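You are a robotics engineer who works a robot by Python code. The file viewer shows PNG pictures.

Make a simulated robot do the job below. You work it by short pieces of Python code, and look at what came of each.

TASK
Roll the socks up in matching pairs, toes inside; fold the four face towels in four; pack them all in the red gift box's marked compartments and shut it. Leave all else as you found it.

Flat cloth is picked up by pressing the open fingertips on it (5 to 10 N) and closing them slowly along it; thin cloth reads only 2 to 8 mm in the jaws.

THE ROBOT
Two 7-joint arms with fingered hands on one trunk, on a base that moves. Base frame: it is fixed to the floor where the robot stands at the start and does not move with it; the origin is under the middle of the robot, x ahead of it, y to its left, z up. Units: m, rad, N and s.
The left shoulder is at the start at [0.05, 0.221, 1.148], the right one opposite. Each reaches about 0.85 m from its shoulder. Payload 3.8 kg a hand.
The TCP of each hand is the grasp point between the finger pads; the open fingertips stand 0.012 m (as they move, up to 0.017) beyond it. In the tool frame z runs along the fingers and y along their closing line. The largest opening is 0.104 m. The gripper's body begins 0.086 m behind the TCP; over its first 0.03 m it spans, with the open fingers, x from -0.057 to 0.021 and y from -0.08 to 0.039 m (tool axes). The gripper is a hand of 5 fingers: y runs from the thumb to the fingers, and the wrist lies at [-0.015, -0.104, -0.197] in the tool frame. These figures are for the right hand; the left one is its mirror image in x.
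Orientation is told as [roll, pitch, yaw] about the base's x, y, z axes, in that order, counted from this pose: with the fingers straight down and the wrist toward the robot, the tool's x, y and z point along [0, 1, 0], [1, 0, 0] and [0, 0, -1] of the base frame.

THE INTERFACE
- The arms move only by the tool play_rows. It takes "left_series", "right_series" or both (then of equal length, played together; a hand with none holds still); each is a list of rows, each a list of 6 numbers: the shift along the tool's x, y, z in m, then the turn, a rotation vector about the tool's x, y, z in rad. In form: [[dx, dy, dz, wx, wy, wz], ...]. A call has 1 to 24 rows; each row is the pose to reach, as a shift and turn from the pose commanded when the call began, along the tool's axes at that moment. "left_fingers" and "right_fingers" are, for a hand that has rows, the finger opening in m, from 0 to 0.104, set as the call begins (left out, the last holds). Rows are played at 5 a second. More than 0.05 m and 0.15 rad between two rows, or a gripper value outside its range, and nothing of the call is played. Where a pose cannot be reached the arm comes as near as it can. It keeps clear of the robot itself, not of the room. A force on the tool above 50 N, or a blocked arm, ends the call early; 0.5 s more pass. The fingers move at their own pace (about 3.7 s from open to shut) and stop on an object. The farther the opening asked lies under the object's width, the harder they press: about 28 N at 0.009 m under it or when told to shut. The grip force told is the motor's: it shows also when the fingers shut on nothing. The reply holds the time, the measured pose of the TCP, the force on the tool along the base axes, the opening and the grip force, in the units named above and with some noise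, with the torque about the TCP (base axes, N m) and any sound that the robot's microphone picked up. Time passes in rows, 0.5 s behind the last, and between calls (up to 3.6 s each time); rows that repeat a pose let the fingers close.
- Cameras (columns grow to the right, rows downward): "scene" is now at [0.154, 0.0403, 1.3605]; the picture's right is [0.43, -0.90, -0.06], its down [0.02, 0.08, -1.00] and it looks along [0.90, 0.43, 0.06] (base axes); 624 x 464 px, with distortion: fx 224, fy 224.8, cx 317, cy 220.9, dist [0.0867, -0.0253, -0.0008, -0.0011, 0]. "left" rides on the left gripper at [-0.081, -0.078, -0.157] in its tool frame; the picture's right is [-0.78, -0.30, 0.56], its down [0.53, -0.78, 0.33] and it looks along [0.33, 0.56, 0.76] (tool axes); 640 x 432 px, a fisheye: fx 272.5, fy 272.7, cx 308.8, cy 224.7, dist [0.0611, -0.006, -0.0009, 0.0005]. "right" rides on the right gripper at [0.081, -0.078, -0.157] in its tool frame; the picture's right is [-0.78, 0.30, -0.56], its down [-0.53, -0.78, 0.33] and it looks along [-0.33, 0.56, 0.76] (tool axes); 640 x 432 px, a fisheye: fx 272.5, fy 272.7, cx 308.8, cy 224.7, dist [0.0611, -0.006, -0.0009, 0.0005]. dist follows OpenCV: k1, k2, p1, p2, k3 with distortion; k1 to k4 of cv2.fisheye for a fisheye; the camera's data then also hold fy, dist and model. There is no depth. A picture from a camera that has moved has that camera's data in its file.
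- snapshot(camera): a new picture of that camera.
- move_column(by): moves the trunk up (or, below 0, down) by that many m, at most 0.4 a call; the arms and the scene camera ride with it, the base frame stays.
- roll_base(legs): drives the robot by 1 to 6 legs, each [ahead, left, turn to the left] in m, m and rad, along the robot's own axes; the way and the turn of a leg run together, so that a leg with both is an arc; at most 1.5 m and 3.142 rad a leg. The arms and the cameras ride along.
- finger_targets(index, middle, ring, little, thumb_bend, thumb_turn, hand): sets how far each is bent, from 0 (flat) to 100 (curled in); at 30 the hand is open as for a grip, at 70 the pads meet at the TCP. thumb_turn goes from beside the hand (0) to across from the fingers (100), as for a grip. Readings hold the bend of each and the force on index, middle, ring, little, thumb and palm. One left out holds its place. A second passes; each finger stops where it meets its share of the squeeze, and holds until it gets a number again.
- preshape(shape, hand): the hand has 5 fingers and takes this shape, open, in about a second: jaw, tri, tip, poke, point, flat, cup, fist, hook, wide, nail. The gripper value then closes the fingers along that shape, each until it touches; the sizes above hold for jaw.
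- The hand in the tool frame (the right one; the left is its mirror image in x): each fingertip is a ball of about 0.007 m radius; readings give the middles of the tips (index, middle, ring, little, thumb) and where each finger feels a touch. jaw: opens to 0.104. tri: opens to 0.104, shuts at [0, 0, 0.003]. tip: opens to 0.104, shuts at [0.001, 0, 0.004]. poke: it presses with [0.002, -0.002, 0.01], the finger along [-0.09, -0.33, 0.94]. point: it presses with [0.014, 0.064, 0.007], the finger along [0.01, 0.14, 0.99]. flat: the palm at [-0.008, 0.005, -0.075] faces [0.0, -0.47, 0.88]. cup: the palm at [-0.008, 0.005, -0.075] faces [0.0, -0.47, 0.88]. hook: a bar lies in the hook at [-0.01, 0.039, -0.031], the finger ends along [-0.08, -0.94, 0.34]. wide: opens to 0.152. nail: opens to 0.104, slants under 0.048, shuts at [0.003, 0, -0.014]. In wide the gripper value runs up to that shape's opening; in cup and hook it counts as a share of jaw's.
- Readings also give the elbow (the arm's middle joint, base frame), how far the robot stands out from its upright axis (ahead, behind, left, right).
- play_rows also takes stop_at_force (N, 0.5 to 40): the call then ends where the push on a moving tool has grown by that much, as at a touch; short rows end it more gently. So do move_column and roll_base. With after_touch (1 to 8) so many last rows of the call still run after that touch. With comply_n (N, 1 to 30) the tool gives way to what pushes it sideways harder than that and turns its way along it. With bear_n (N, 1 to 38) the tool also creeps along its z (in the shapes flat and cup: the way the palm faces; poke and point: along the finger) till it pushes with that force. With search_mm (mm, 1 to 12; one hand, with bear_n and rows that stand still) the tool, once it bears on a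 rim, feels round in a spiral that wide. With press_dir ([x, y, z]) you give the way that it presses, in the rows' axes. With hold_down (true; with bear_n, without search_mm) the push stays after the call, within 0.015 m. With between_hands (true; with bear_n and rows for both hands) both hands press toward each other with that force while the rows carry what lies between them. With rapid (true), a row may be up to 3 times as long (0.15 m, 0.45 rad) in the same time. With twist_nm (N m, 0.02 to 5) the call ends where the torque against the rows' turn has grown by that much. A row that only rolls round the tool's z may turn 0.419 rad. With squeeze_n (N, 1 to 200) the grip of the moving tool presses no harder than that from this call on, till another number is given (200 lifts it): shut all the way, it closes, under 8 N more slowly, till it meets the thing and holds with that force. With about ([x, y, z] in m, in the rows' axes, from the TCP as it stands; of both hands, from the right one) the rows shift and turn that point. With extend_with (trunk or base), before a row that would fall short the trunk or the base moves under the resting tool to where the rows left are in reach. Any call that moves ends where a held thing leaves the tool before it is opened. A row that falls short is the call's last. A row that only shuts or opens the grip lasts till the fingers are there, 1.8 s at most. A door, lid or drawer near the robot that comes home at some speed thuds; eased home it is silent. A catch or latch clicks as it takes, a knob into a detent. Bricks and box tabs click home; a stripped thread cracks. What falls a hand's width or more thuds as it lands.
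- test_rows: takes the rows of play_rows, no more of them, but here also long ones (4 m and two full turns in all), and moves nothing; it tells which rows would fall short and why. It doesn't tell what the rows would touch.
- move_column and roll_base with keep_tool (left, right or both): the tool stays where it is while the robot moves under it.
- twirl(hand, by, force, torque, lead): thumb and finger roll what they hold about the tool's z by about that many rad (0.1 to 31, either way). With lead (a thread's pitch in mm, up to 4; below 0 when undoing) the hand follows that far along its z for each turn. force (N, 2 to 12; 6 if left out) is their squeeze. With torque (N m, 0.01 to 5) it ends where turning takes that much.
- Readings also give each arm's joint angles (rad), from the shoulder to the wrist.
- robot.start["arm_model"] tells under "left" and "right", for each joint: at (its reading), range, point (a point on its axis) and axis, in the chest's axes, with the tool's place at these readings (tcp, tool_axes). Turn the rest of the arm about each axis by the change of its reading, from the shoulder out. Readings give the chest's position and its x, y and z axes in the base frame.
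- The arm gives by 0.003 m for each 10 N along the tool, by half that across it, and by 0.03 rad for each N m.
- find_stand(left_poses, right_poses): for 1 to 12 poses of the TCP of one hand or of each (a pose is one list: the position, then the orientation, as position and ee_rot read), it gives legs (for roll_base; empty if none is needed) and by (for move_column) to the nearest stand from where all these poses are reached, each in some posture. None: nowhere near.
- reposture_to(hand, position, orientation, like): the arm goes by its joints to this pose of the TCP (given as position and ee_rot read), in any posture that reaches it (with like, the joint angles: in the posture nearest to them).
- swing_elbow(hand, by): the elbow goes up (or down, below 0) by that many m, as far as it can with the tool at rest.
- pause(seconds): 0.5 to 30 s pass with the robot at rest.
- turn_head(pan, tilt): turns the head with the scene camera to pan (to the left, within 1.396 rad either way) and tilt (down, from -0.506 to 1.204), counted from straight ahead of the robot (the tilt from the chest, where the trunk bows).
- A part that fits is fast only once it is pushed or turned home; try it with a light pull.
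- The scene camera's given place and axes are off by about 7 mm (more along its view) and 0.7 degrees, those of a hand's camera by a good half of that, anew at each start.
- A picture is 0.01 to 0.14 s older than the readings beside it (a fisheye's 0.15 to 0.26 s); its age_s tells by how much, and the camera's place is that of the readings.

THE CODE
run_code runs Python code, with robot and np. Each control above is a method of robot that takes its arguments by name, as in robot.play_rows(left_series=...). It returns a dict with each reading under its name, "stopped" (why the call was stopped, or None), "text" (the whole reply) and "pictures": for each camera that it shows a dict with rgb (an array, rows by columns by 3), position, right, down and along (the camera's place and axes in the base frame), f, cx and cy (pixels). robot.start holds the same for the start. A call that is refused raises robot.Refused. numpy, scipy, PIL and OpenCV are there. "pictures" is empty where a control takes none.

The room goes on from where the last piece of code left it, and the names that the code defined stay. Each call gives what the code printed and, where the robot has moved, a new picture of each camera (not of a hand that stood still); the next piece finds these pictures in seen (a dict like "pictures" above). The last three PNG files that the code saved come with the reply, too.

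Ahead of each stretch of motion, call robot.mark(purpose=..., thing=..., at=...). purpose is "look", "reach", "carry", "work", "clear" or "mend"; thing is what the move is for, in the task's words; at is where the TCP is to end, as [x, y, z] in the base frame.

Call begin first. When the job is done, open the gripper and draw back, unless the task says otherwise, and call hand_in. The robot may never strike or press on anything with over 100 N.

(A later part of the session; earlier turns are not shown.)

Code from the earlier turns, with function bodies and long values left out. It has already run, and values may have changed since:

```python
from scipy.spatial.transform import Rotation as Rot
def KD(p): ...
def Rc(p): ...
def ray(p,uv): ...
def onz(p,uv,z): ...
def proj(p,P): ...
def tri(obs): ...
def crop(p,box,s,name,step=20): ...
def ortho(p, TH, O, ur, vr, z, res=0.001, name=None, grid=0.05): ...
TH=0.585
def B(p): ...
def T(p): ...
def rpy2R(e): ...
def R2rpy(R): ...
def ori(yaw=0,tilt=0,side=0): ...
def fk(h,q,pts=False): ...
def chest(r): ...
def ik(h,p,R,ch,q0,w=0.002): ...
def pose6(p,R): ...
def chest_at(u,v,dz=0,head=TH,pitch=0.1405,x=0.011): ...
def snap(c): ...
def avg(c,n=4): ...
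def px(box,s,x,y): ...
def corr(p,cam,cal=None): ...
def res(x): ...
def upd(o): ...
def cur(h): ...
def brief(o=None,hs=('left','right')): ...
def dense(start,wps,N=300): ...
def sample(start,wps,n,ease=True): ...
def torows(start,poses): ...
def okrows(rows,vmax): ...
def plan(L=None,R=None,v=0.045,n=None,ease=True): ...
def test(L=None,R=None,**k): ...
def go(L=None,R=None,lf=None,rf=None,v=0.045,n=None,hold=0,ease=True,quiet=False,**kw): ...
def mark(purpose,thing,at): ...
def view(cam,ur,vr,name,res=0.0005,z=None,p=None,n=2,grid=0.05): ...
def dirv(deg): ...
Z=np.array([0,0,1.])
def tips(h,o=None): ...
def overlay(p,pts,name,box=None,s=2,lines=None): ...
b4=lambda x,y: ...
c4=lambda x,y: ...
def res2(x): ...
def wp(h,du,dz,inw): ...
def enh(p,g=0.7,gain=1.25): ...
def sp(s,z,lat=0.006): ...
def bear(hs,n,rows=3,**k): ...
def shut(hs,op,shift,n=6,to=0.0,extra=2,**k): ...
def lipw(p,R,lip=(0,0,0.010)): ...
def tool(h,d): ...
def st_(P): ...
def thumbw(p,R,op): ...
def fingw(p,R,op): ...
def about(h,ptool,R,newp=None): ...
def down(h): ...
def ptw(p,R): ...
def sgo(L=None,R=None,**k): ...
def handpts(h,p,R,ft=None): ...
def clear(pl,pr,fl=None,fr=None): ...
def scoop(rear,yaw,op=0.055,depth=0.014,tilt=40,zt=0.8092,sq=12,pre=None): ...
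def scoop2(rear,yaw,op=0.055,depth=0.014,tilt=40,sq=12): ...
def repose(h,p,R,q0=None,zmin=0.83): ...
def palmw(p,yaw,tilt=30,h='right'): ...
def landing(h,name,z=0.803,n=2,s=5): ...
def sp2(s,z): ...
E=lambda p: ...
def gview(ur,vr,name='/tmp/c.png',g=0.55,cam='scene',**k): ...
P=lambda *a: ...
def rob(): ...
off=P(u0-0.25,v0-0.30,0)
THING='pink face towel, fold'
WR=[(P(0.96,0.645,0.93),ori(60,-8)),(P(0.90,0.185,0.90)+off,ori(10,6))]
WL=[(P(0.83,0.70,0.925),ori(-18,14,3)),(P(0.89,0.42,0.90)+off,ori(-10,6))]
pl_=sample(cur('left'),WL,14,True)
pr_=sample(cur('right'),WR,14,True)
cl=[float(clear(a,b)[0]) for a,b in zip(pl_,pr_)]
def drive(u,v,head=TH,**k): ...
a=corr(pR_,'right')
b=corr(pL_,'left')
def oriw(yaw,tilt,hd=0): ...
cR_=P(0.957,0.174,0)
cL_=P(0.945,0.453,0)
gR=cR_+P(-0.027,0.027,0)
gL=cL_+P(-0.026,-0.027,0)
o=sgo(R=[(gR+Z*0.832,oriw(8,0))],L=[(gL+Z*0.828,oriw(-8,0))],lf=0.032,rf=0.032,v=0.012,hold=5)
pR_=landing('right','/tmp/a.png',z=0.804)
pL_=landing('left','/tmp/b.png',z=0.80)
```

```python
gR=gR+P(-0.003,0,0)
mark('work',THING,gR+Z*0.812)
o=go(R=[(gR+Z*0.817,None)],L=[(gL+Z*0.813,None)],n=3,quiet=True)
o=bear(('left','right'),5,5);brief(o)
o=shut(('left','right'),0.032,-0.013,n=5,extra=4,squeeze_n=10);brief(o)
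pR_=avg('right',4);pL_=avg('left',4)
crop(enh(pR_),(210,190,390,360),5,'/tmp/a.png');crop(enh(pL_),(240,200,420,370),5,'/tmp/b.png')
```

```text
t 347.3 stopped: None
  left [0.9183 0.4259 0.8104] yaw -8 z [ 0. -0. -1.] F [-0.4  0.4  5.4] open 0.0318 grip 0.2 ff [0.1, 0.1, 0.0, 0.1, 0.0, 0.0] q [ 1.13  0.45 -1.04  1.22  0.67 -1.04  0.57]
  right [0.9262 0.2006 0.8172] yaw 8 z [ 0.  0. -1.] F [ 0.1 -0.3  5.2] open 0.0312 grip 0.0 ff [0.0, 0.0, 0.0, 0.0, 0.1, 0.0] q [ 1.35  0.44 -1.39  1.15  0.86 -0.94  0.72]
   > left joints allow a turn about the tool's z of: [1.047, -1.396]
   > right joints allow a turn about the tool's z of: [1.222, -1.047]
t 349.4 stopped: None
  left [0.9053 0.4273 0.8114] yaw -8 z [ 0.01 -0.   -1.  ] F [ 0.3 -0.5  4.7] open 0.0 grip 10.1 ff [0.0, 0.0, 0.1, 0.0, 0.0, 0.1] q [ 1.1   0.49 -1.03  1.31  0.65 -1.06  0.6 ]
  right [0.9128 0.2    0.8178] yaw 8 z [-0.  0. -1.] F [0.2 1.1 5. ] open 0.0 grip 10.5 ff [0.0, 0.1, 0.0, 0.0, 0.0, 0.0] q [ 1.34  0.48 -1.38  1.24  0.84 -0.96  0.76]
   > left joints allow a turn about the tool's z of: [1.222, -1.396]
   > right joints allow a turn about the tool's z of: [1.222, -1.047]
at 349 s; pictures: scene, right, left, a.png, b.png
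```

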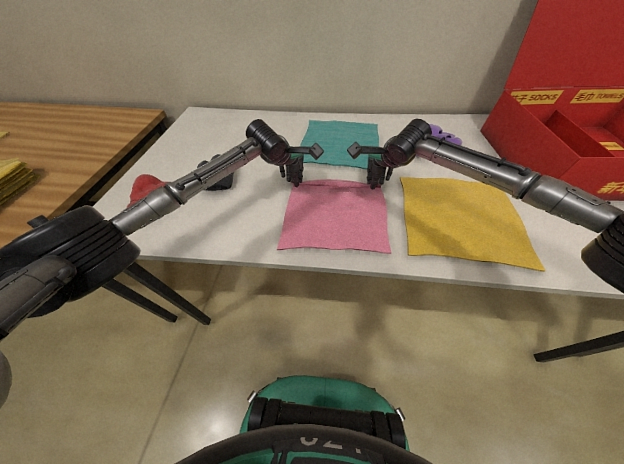

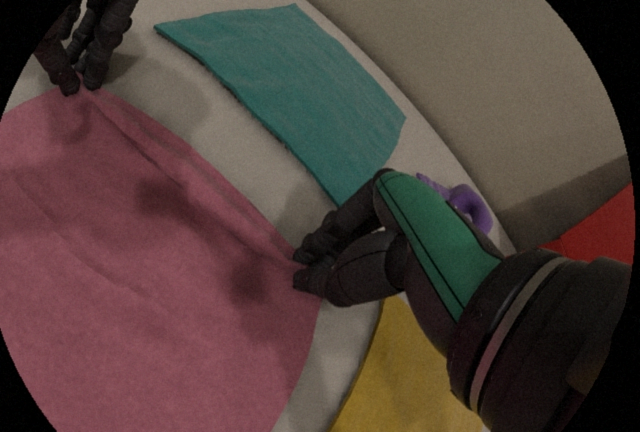

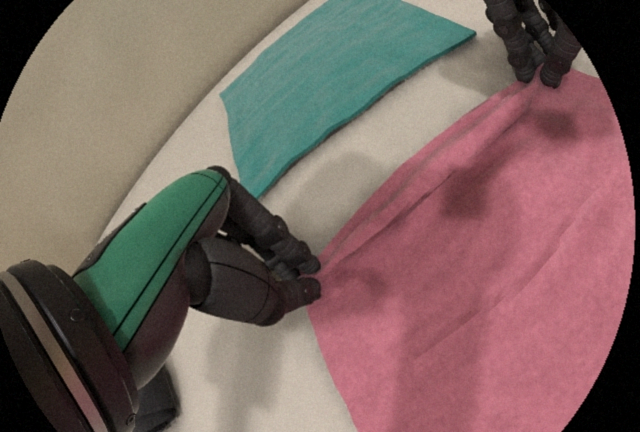

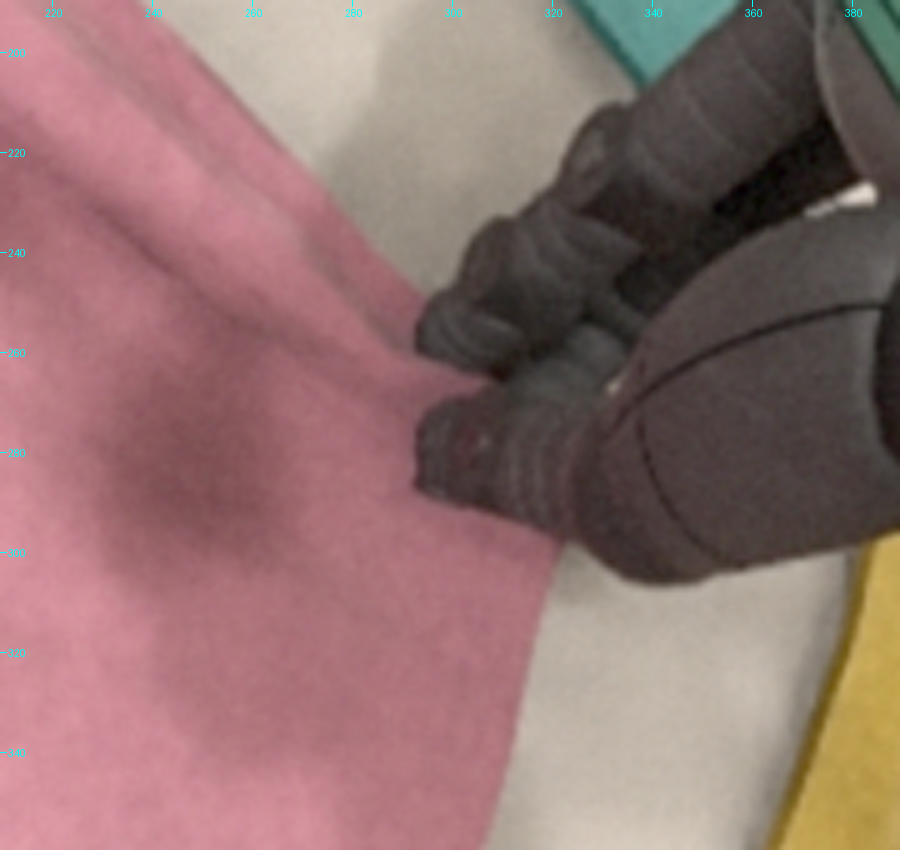

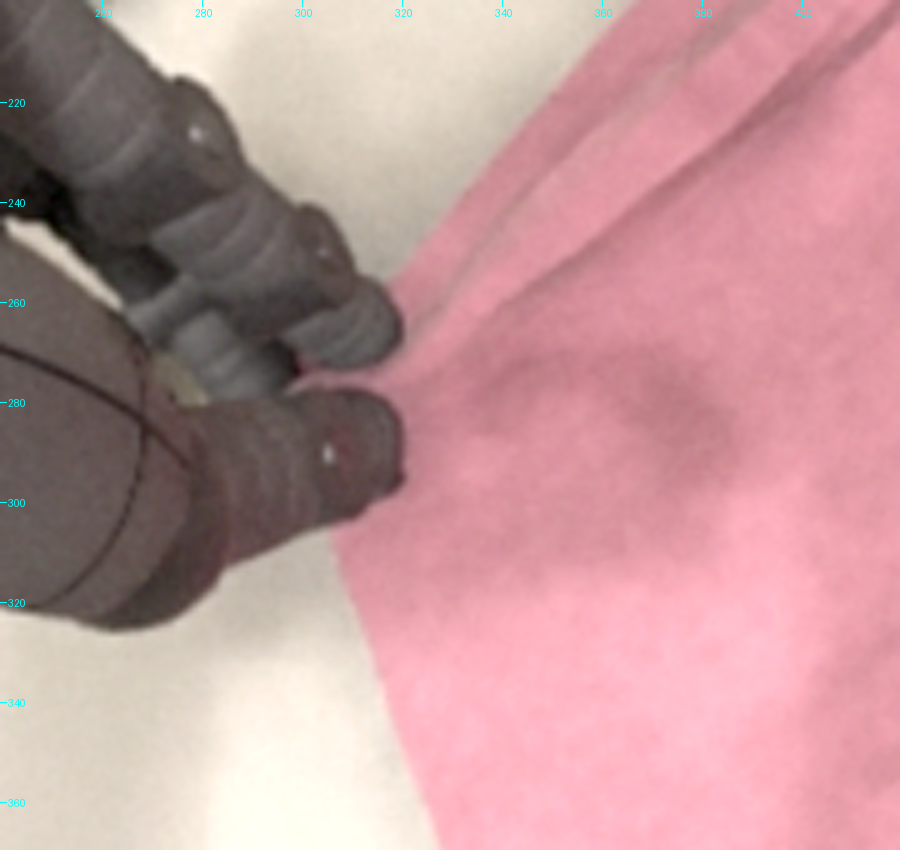

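```python
pR0=cur('right')[0].copy();pL0=cur('left')[0].copy()
def both(du,dz,t,inw=0.0):
    return (pL0+P(du,-inw,dz),oriw(-8,t)),(pR0+P(du,inw,dz),oriw(8,t))
Ws=[both(-0.012,0.035,5),both(-0.04,0.07,13)]
mark('work',THING,Ws[-1][1][0])
o=sgo(L=[w[0] for w in Ws],R=[w[1] for w in Ws],v=0.02)
pR_=avg('right',4);pL_=avg('left',4)
crop(enh(pR_),(210,190,390,360),5,'/tmp/a.png');crop(enh(pL_),(240,200,420,370),5,'/tmp/b.png')
```

```text
t 351.1 stopped: None
  left [0.8665 0.4276 0.8779] yaw -8 z [ 0.22 -0.   -0.98] F [ 0.2 -1.2 -0.3] open 0.0 grip 10.1 ff [0.0, 0.1, 0.1, 0.0, 0.0, 0.0] q [ 1.01  0.69 -0.98  1.76  0.45 -1.12  0.81]
  right [0.8736 0.1991 0.8854] yaw 8 z [ 0.23 -0.   -0.97] F [0.2 1.2 0.1] open 0.0 grip 9.6 ff [0.0, 0.0, 0.1, 0.0, 0.1, 0.0] q [ 1.32  0.7  -1.35  1.72  0.53 -1.06  1.03]
   > left joints allow a turn about the tool's z of: [2.443, -1.571]
   > right joints allow a turn about the tool's z of: [2.269, -2.269]
at 351 s; pictures: scene, right, left, a.png, b.png
```

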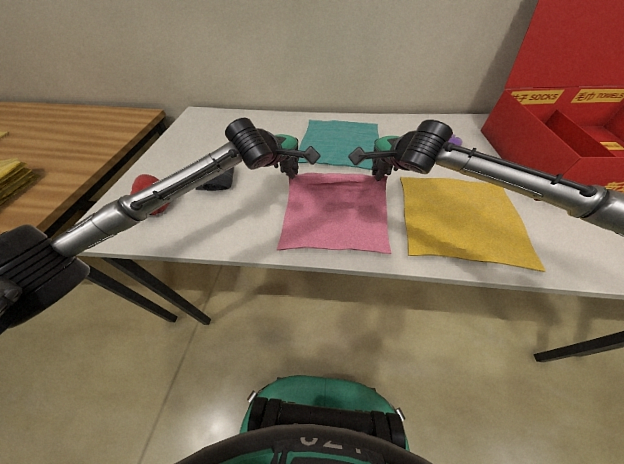

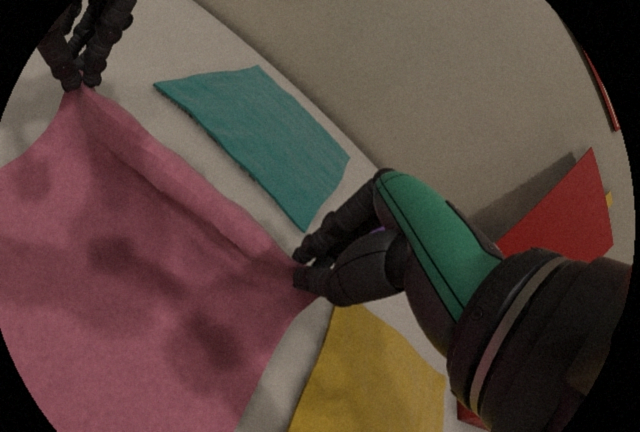

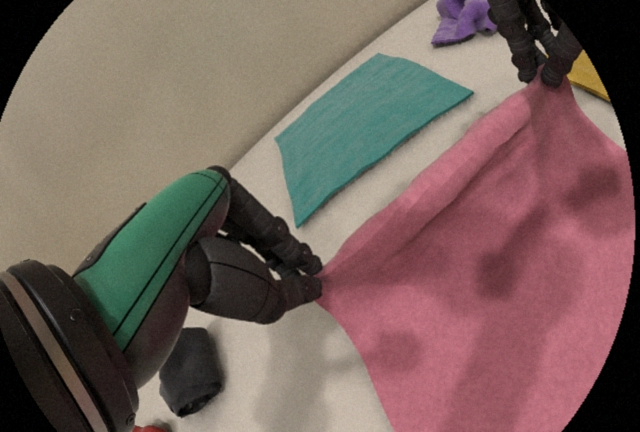

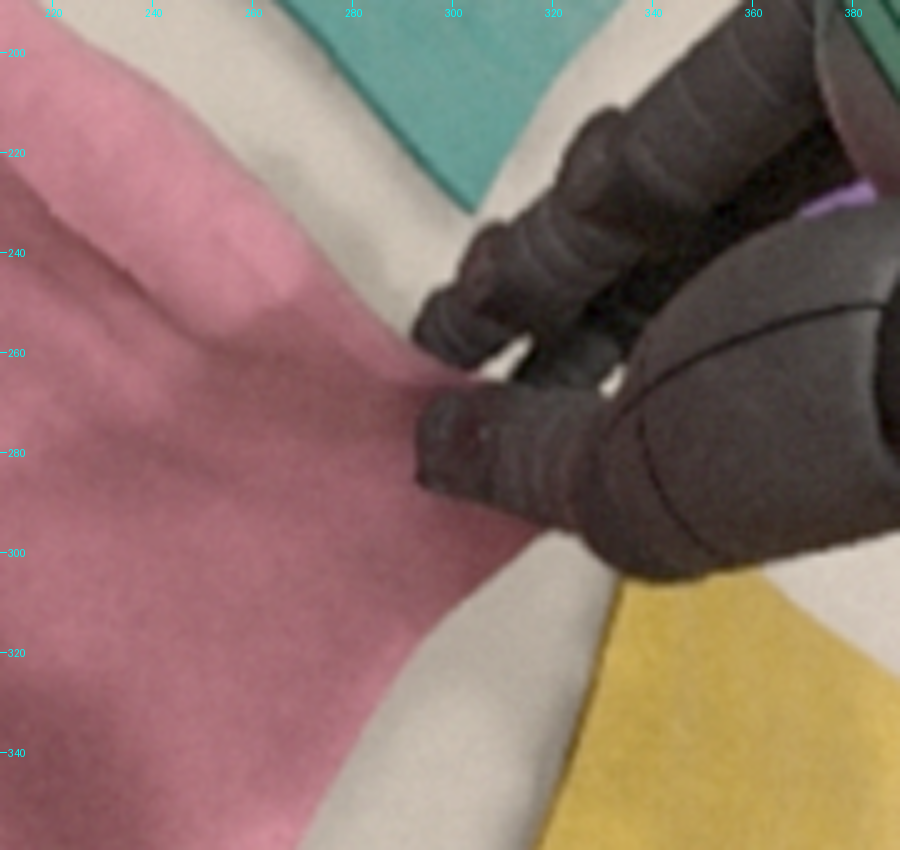

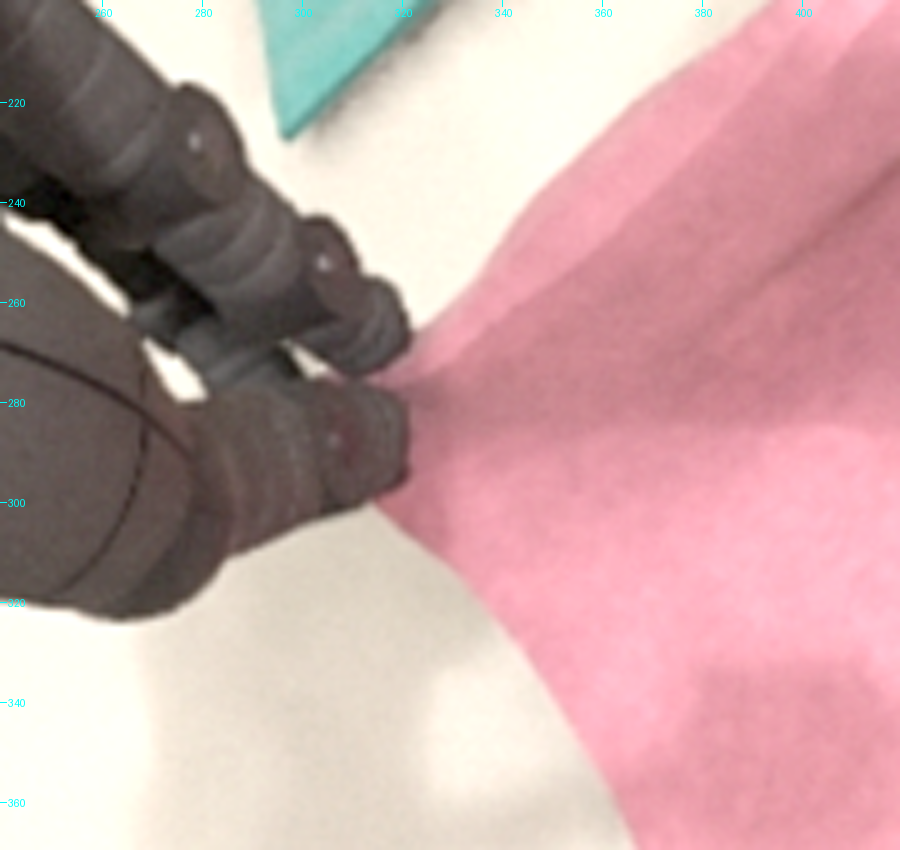

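```python
def bothl(du,z,t,inw=0.002,dv=0):
    RLw,RRw=oriw(-8,t),oriw(8,t)
    return lipw(P(pL0[0]+du,pL0[1]-inw+dv,z-0.005),RLw),lipw(P(pR0[0]+du,pR0[1]+inw+dv,z),RRw)
Ws=[bothl(-0.09,0.897,25),bothl(-0.15,0.875,38),bothl(-0.19,0.84,46)]
mark('work',THING,Ws[-1][1][0])
o=sgo(L=[w[0] for w in Ws],R=[w[1] for w in Ws],v=0.022)
pR_=avg('right',4);pL_=avg('left',4)
gview((0.6,1.0),(0.1,0.55),g=0.8,res=0.0005)
```

```text
t 354.6 stopped: None
  left [0.7074 0.4259 0.8416] yaw -12 z [ 0.72  0.   -0.69] F [-0.2  0.  -0.4] open 0.0 grip 10.1 ff [0.0, 0.0, 0.0, 0.1, 0.1, 0.0] q [ 0.42  0.97 -1.15  2.26 -0.88 -1.1   1.55]
  right [0.7159 0.2023 0.8481] yaw 11 z [ 0.72 -0.   -0.7 ] F [-0.2  0.2 -0.1] open 0.0 grip 9.8 ff [0.1, 0.0, 0.1, 0.1, 0.0, 0.0] q [ 0.89  0.93 -1.61  2.23 -0.75 -1.3   1.66]
   > left joints allow a turn about the tool's z of: [5.411, -2.618]
   > right joints allow a turn about the tool's z of: [2.443, -1.92]
at 355 s; pictures: scene, right, left, c.png
```

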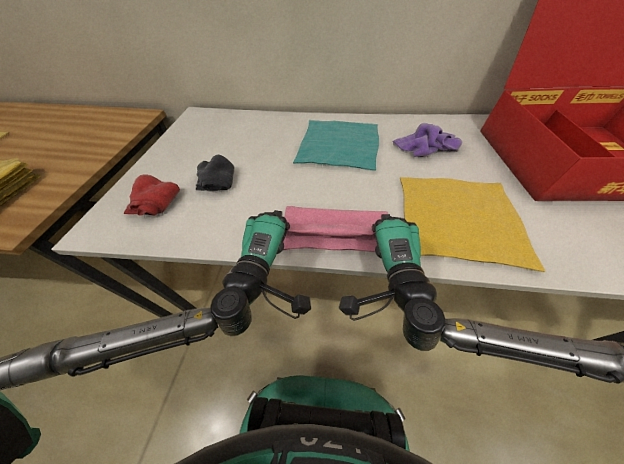

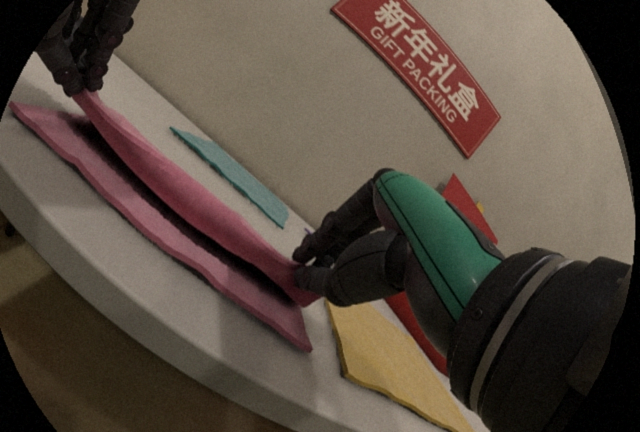

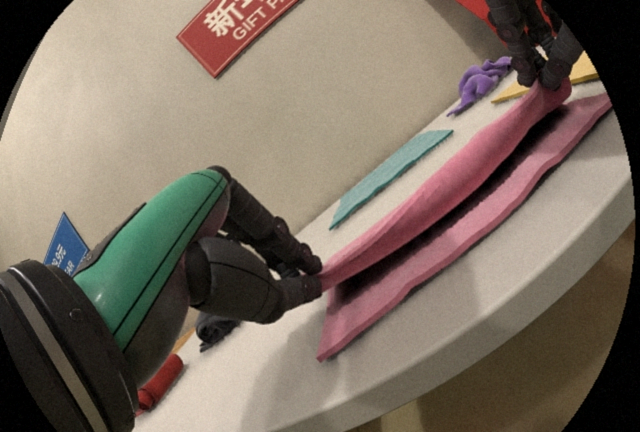

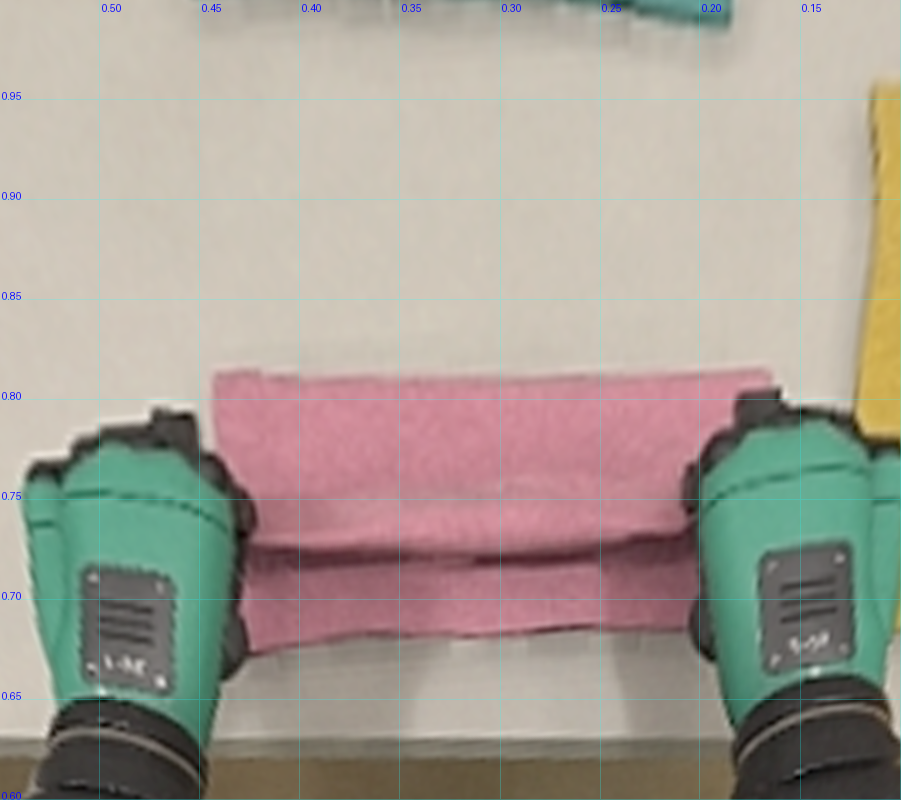

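```python
pS_=avg('scene',8)
crop(enh(pS_,0.9,1.0),(260,190,420,270),7,'/tmp/a.png');crop(enh(pR_),(40,60,360,370),3,'/tmp/b.png');crop(enh(pL_),(290,50,620,380),3,'/tmp/c.png')
a=corr(pR_,'right');b=corr(pL_,'left');print(T(onz(a,(311,350),0.802)),T(onz(b,(320,360),0.798)))
```

```text
[[0.6959 0.1609 0.802 ]] [[0.6723 0.445  0.798 ]]
at 355 s; pictures: a.png, b.png, c.png
```

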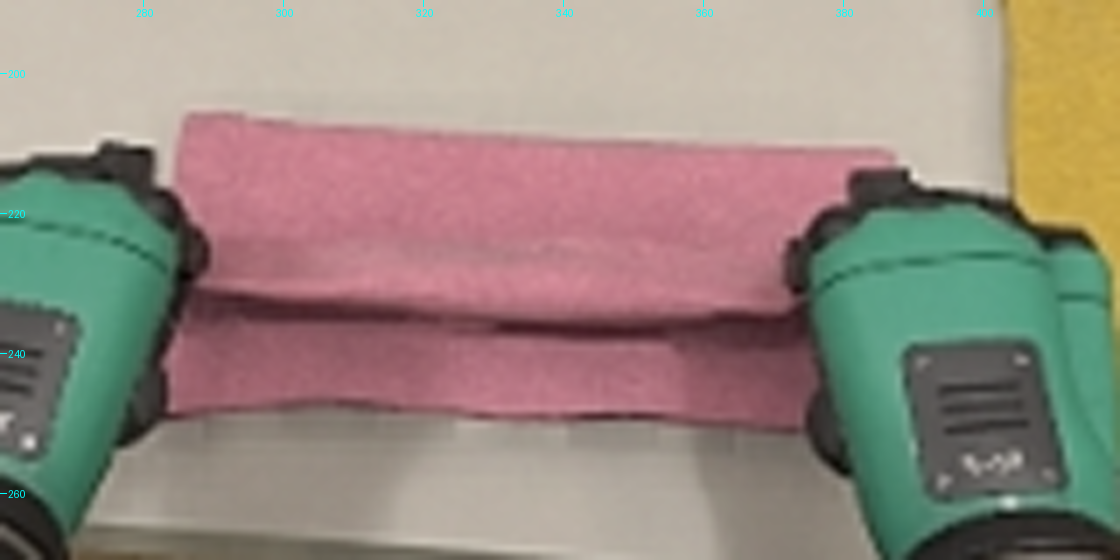

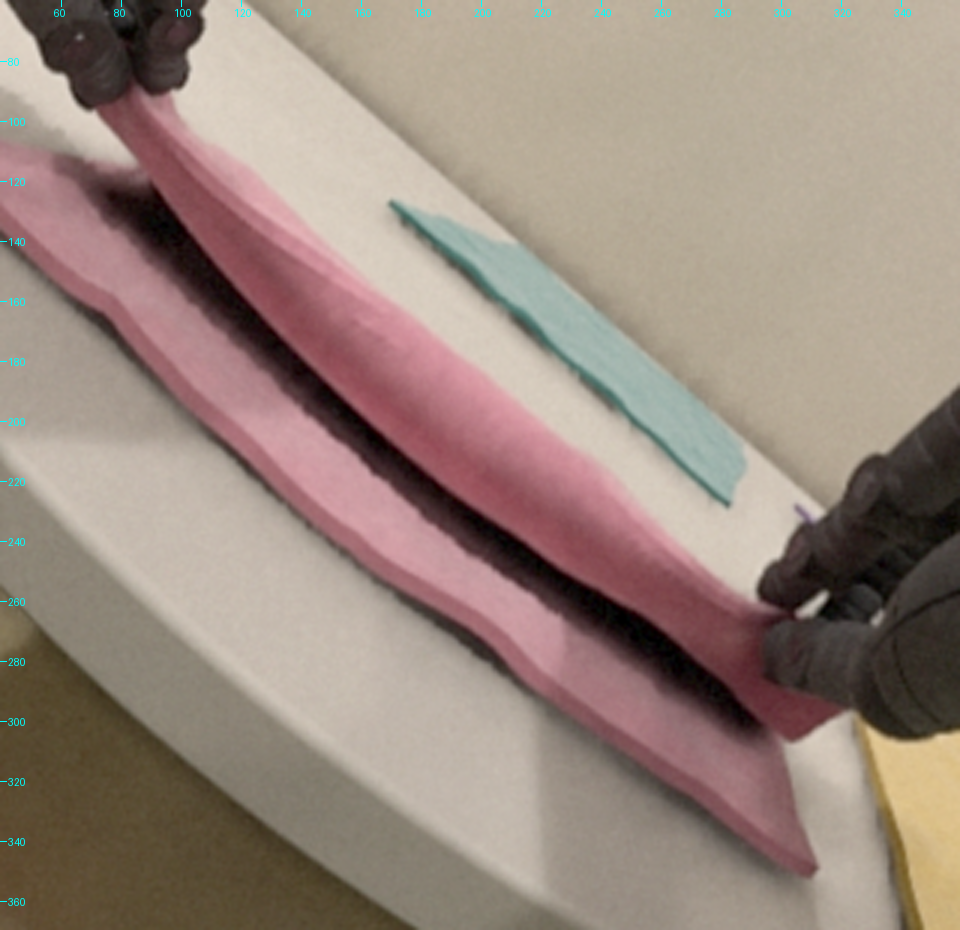

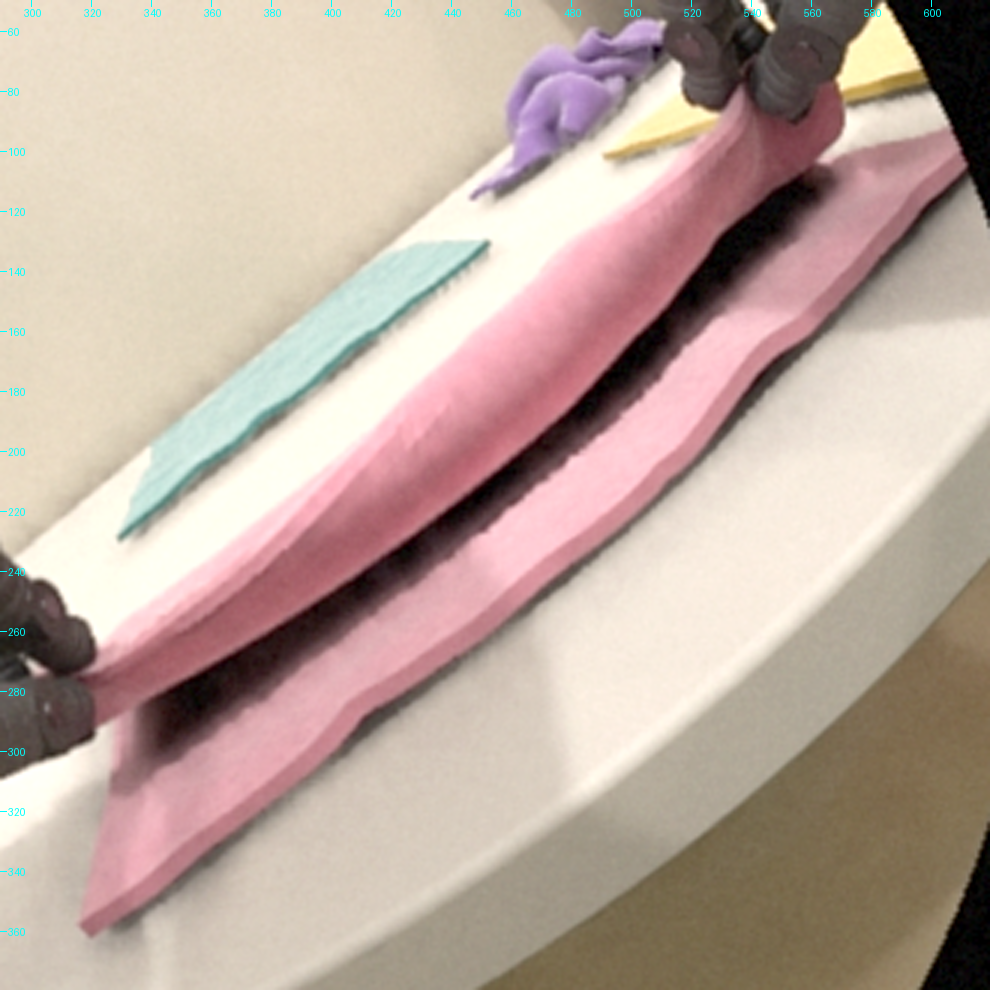

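```python
tl=56
wl=lipw(P(0.717,0.424,0.820),oriw(-8,tl));wr=lipw(P(0.734,0.200,0.825),oriw(8,tl))
mark('work',THING,wr[0])
o=sgo(L=[wl],R=[wr],v=0.012,quiet=True)
mark('clear',THING,wr[0]+P(-0.06,0,0.03))
o=go(L=[(tool('left',[0,0.008,0]),None)],R=[(tool('right',[0,0.008,0]),None)],lf=0.024,rf=0.024,n=4,quiet=True)
pR_=avg('right',4);pL_=avg('left',4)
crop(enh(pR_),(40,60,360,370),3,'/tmp/b.png');crop(enh(pL_),(290,50,620,380),3,'/tmp/a.png')
gview((0.6,1.0),(0.1,0.55),g=0.8,res=0.0005)
```

```text
at 357 s; pictures: scene, right, left, b.png, a.png, c.png
```

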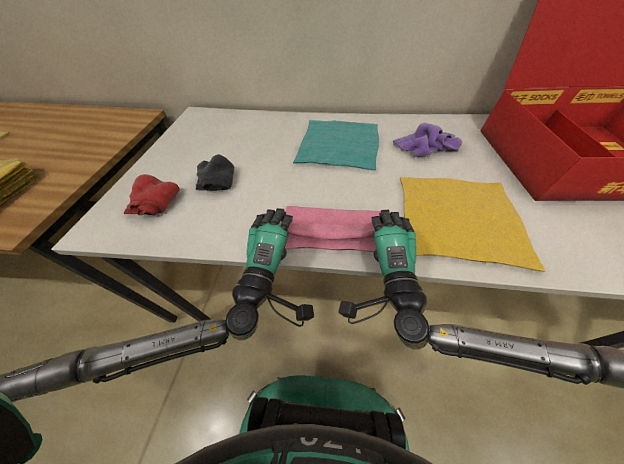

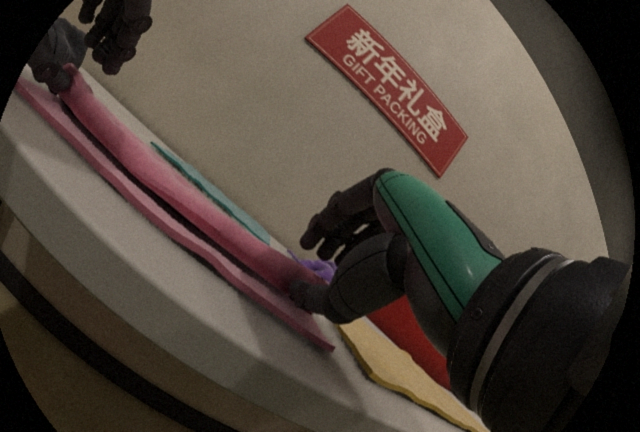

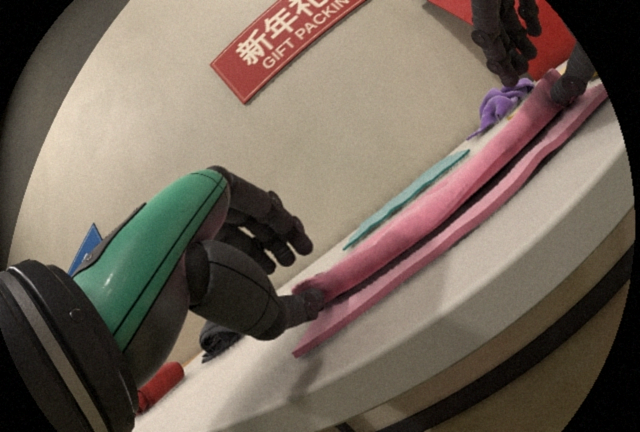

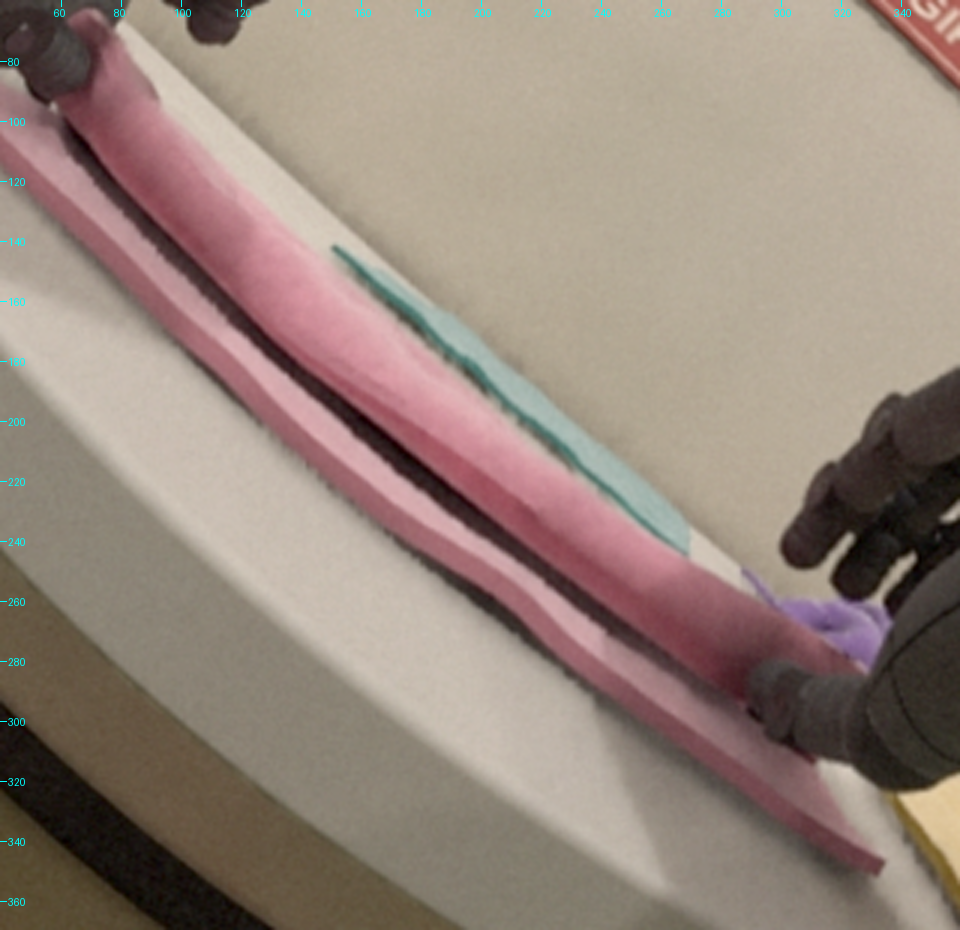

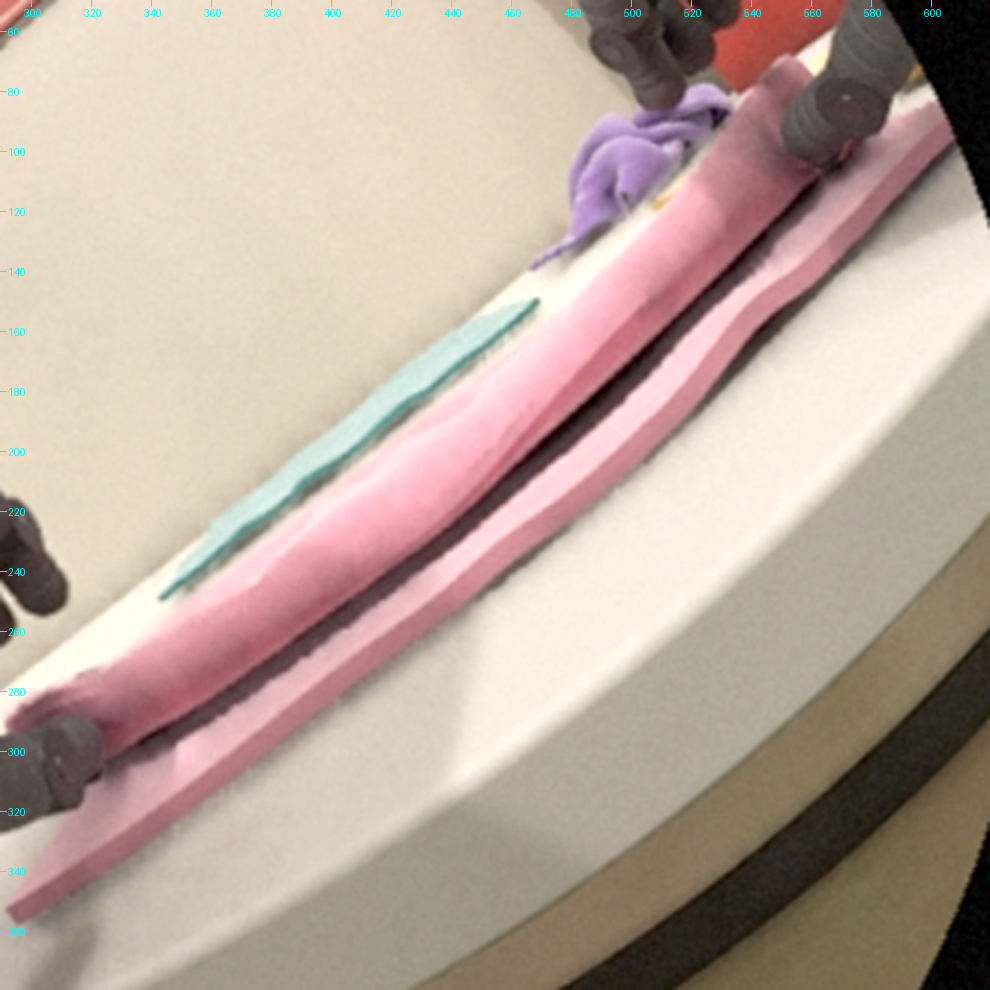

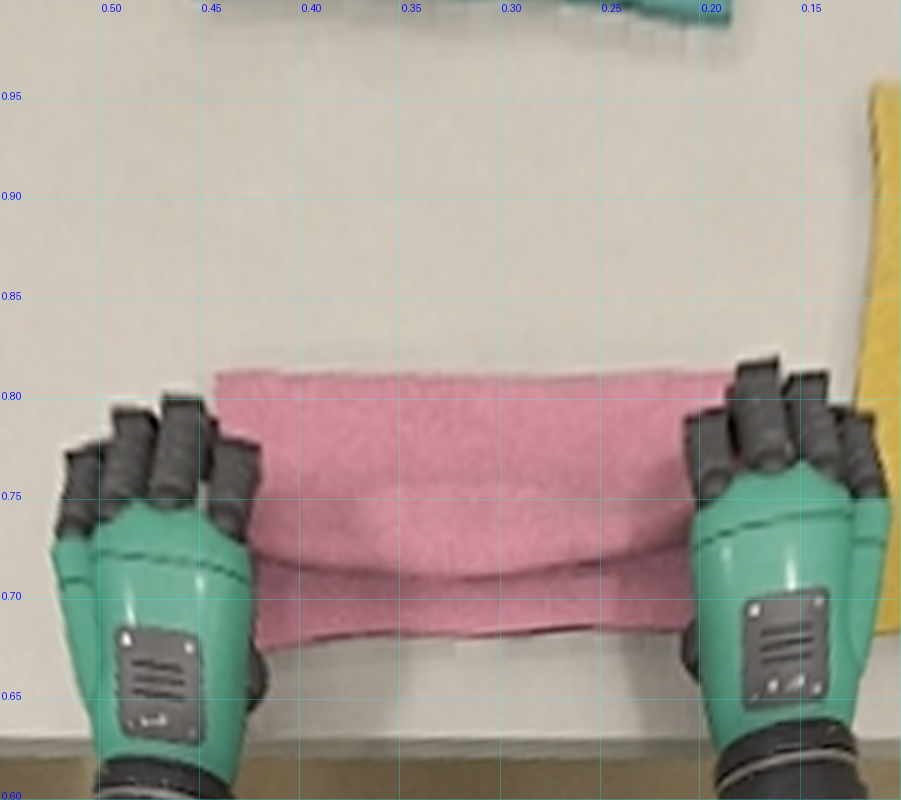

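```python
print(tips('left').round(4),tips('right').round(4))
def th2(u,z,tl=50,y=16,vl=0.402,vr=0.224,op=0.024,dul=-0.010):
    return thumbw(P(u+dul,vl,z-0.0055),oriw(-y,tl),op),thumbw(P(u,vr,z),oriw(y,tl),op)
Ws=[th2(0.718,0.84,54,10,0.42,0.203),th2(0.755,0.85,50,16),th2(0.77,0.826),th2(0.755,0.8225),th2(0.72,0.822)]
print([clear(*w)[0] for w in Ws])
mark('mend',THING,Ws[-1][1][0])
o=sgo(L=[w[0] for w in Ws],R=[w[1] for w in Ws],v=0.014)
pR_=avg('right',4);pL_=avg('left',4)
crop(enh(pR_),(40,60,360,370),3,'/tmp/b.png');crop(enh(pL_),(260,50,620,380),3,'/tmp/a.png')
gview((0.6,1.0),(0.1,0.55),g=0.8,res=0.0005)
```

```text
[[0.7269 0.4147 0.8445]
 [0.728  0.4308 0.8465]
 [0.7265 0.4474 0.8521]
 [0.7187 0.4624 0.8609]
 [0.7042 0.4255 0.8144]] [[0.7432 0.2092 0.8491]
 [0.7439 0.1925 0.8524]
 [0.7413 0.1764 0.8551]
 [0.7341 0.162  0.866 ]
 [0.721  0.1981 0.8179]]
[np.float64(0.022), np.float64(0.001), np.float64(0.001), np.float64(0.001), np.float64(0.001)]
t 360.8 stopped: None
  left [0.7193 0.3975 0.833 ] yaw -24 z [ 0.77  0.   -0.64] F [-0.1 -0.2  0.2] open 0.0246 grip 0.0 ff [0.0, 0.0, 0.0, 0.0, 0.0, 0.1] q [ 0.46  0.89 -1.2   2.16 -0.97 -1.02  1.48]
  right [0.73   0.2295 0.8381] yaw 24 z [ 0.76  0.   -0.65] F [0.2 0.3 0.5] open 0.0252 grip 0.0 ff [0.1, 0.0, 0.0, 0.0, 0.1, 0.0] q [ 0.93  0.85 -1.66  2.13 -0.83 -1.24  1.61]
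   > left joints allow a turn about the tool's z of: [5.236, -2.443]
   > right joints allow a turn about the tool's z of: [2.793, -1.92]
at 361 s; pictures: scene, right, left, b.png, a.png, c.png
```

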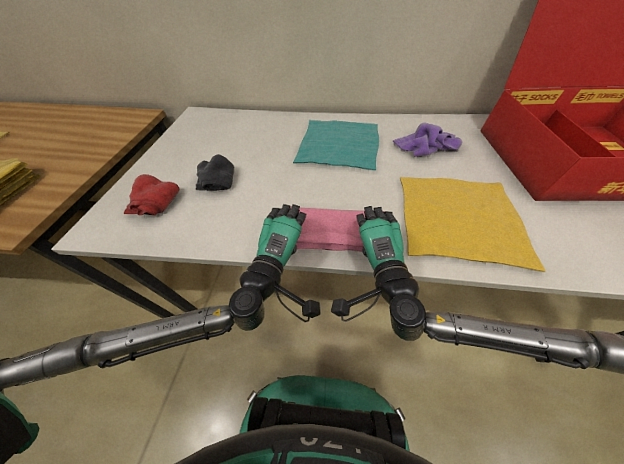

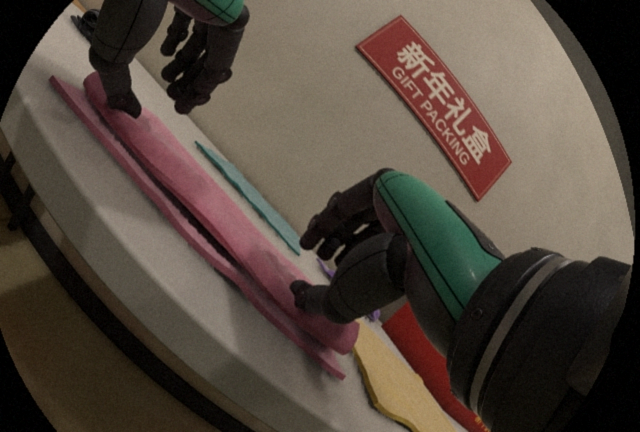

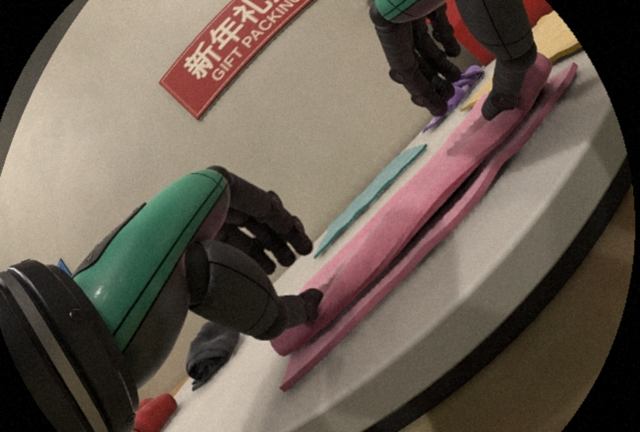

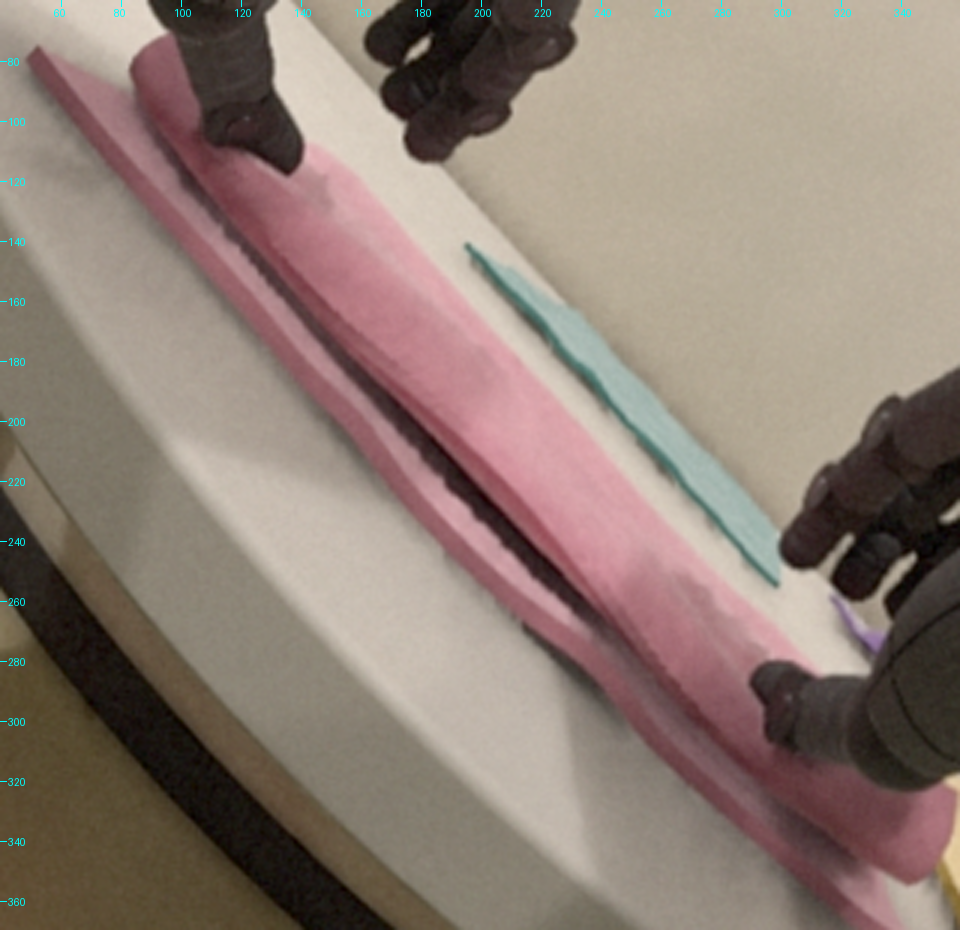

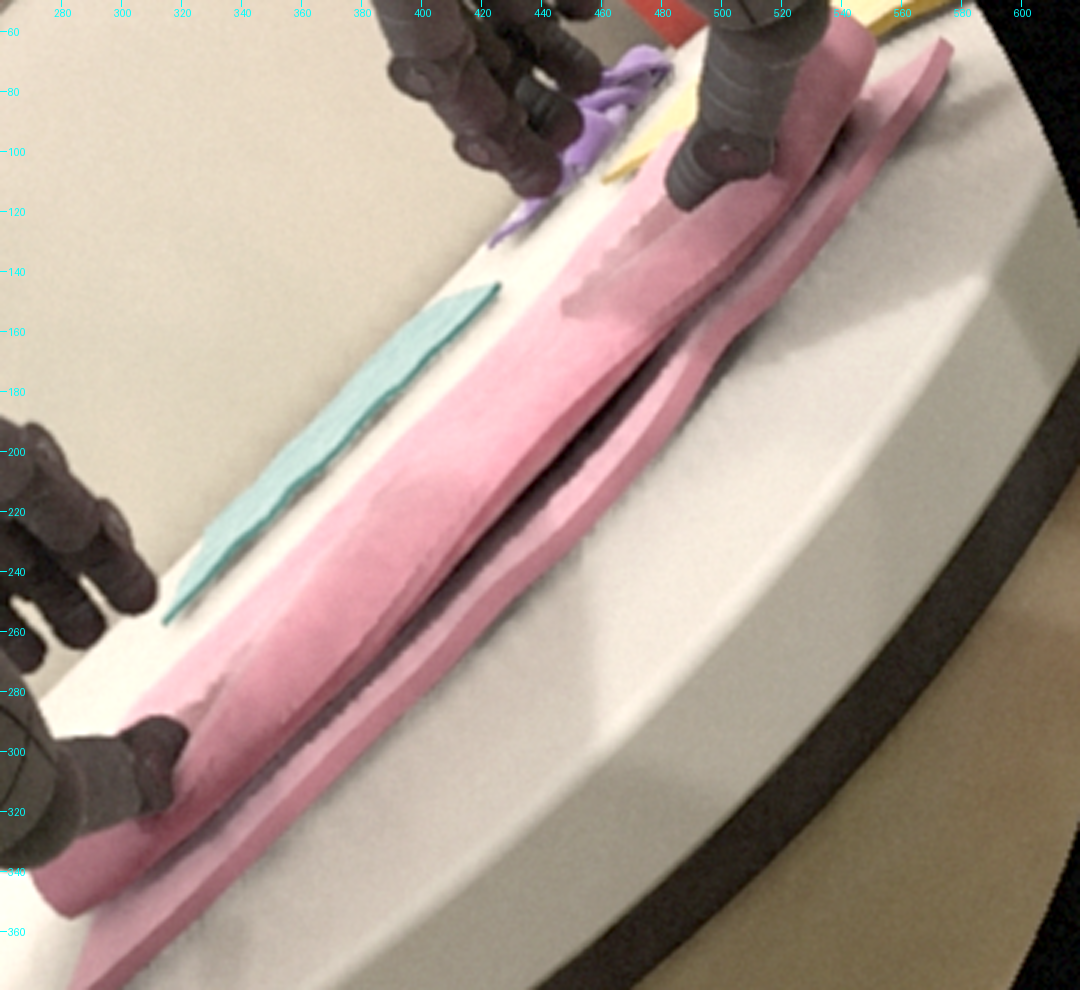

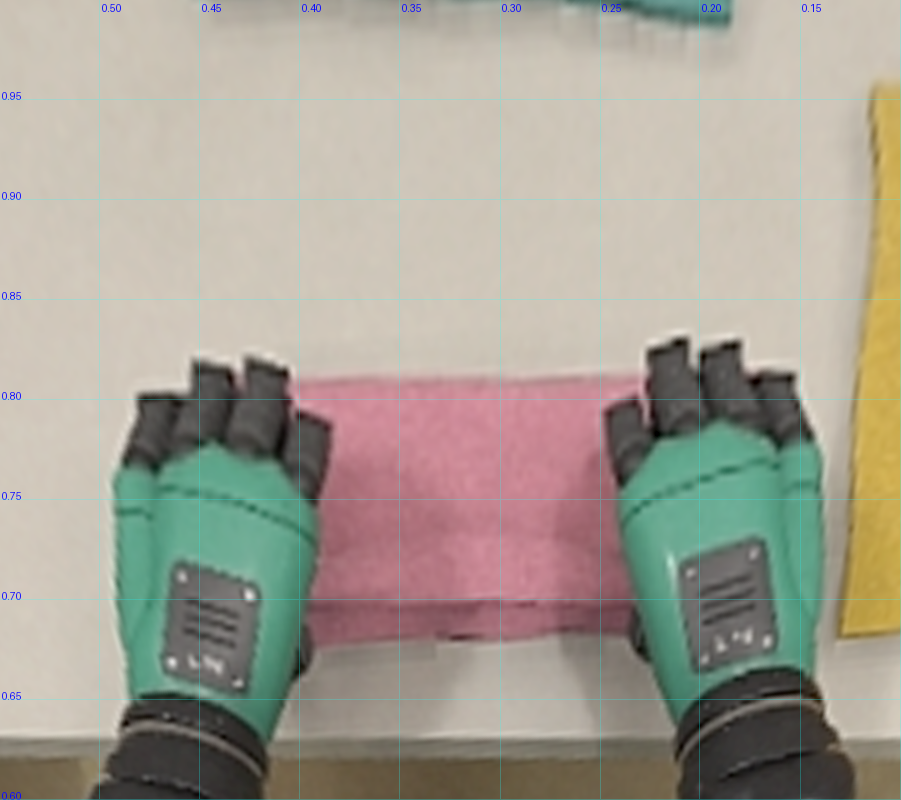

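```python
Ws=[th2(0.69,0.8212),th2(0.66,0.819),th2(0.645,0.821)]
mark('mend',THING,Ws[-1][1][0])
o=sgo(L=[w[0] for w in Ws],R=[w[1] for w in Ws],v=0.012)
pR_=avg('right',4);pL_=avg('left',4)
crop(enh(pR_),(60,60,380,370),3,'/tmp/b.png');crop(enh(pL_),(260,50,620,380),3,'/tmp/a.png')
gview((0.6,1.0),(0.1,0.55),g=0.8,res=0.0005)
```

```text
t 362.9 stopped: None
  left [0.6443 0.3962 0.8319] yaw -24 z [ 0.77 -0.   -0.64] F [-0.1 -0.1 -0.1] open 0.0246 grip 0.1 ff [0.0, 0.0, 0.0, 0.0, 0.0, 0.0] q [ 0.3   0.96 -1.26  2.31 -1.15 -1.14  1.5 ]
  right [0.6539 0.2289 0.8374] yaw 24 z [ 0.77  0.   -0.64] F [-0.   0.5  0.1] open 0.0228 grip 0.0 ff [0.0, 0.1, 0.1, 0.0, 0.0, 0.0] q [ 0.82  0.9  -1.74  2.29 -0.99 -1.38  1.57]
   > left joints allow a turn about the tool's z of: [5.061, -2.269]
   > right joints allow a turn about the tool's z of: [2.443, -5.061]
at 363 s; pictures: scene, right, left, b.png, a.png, c.png
```

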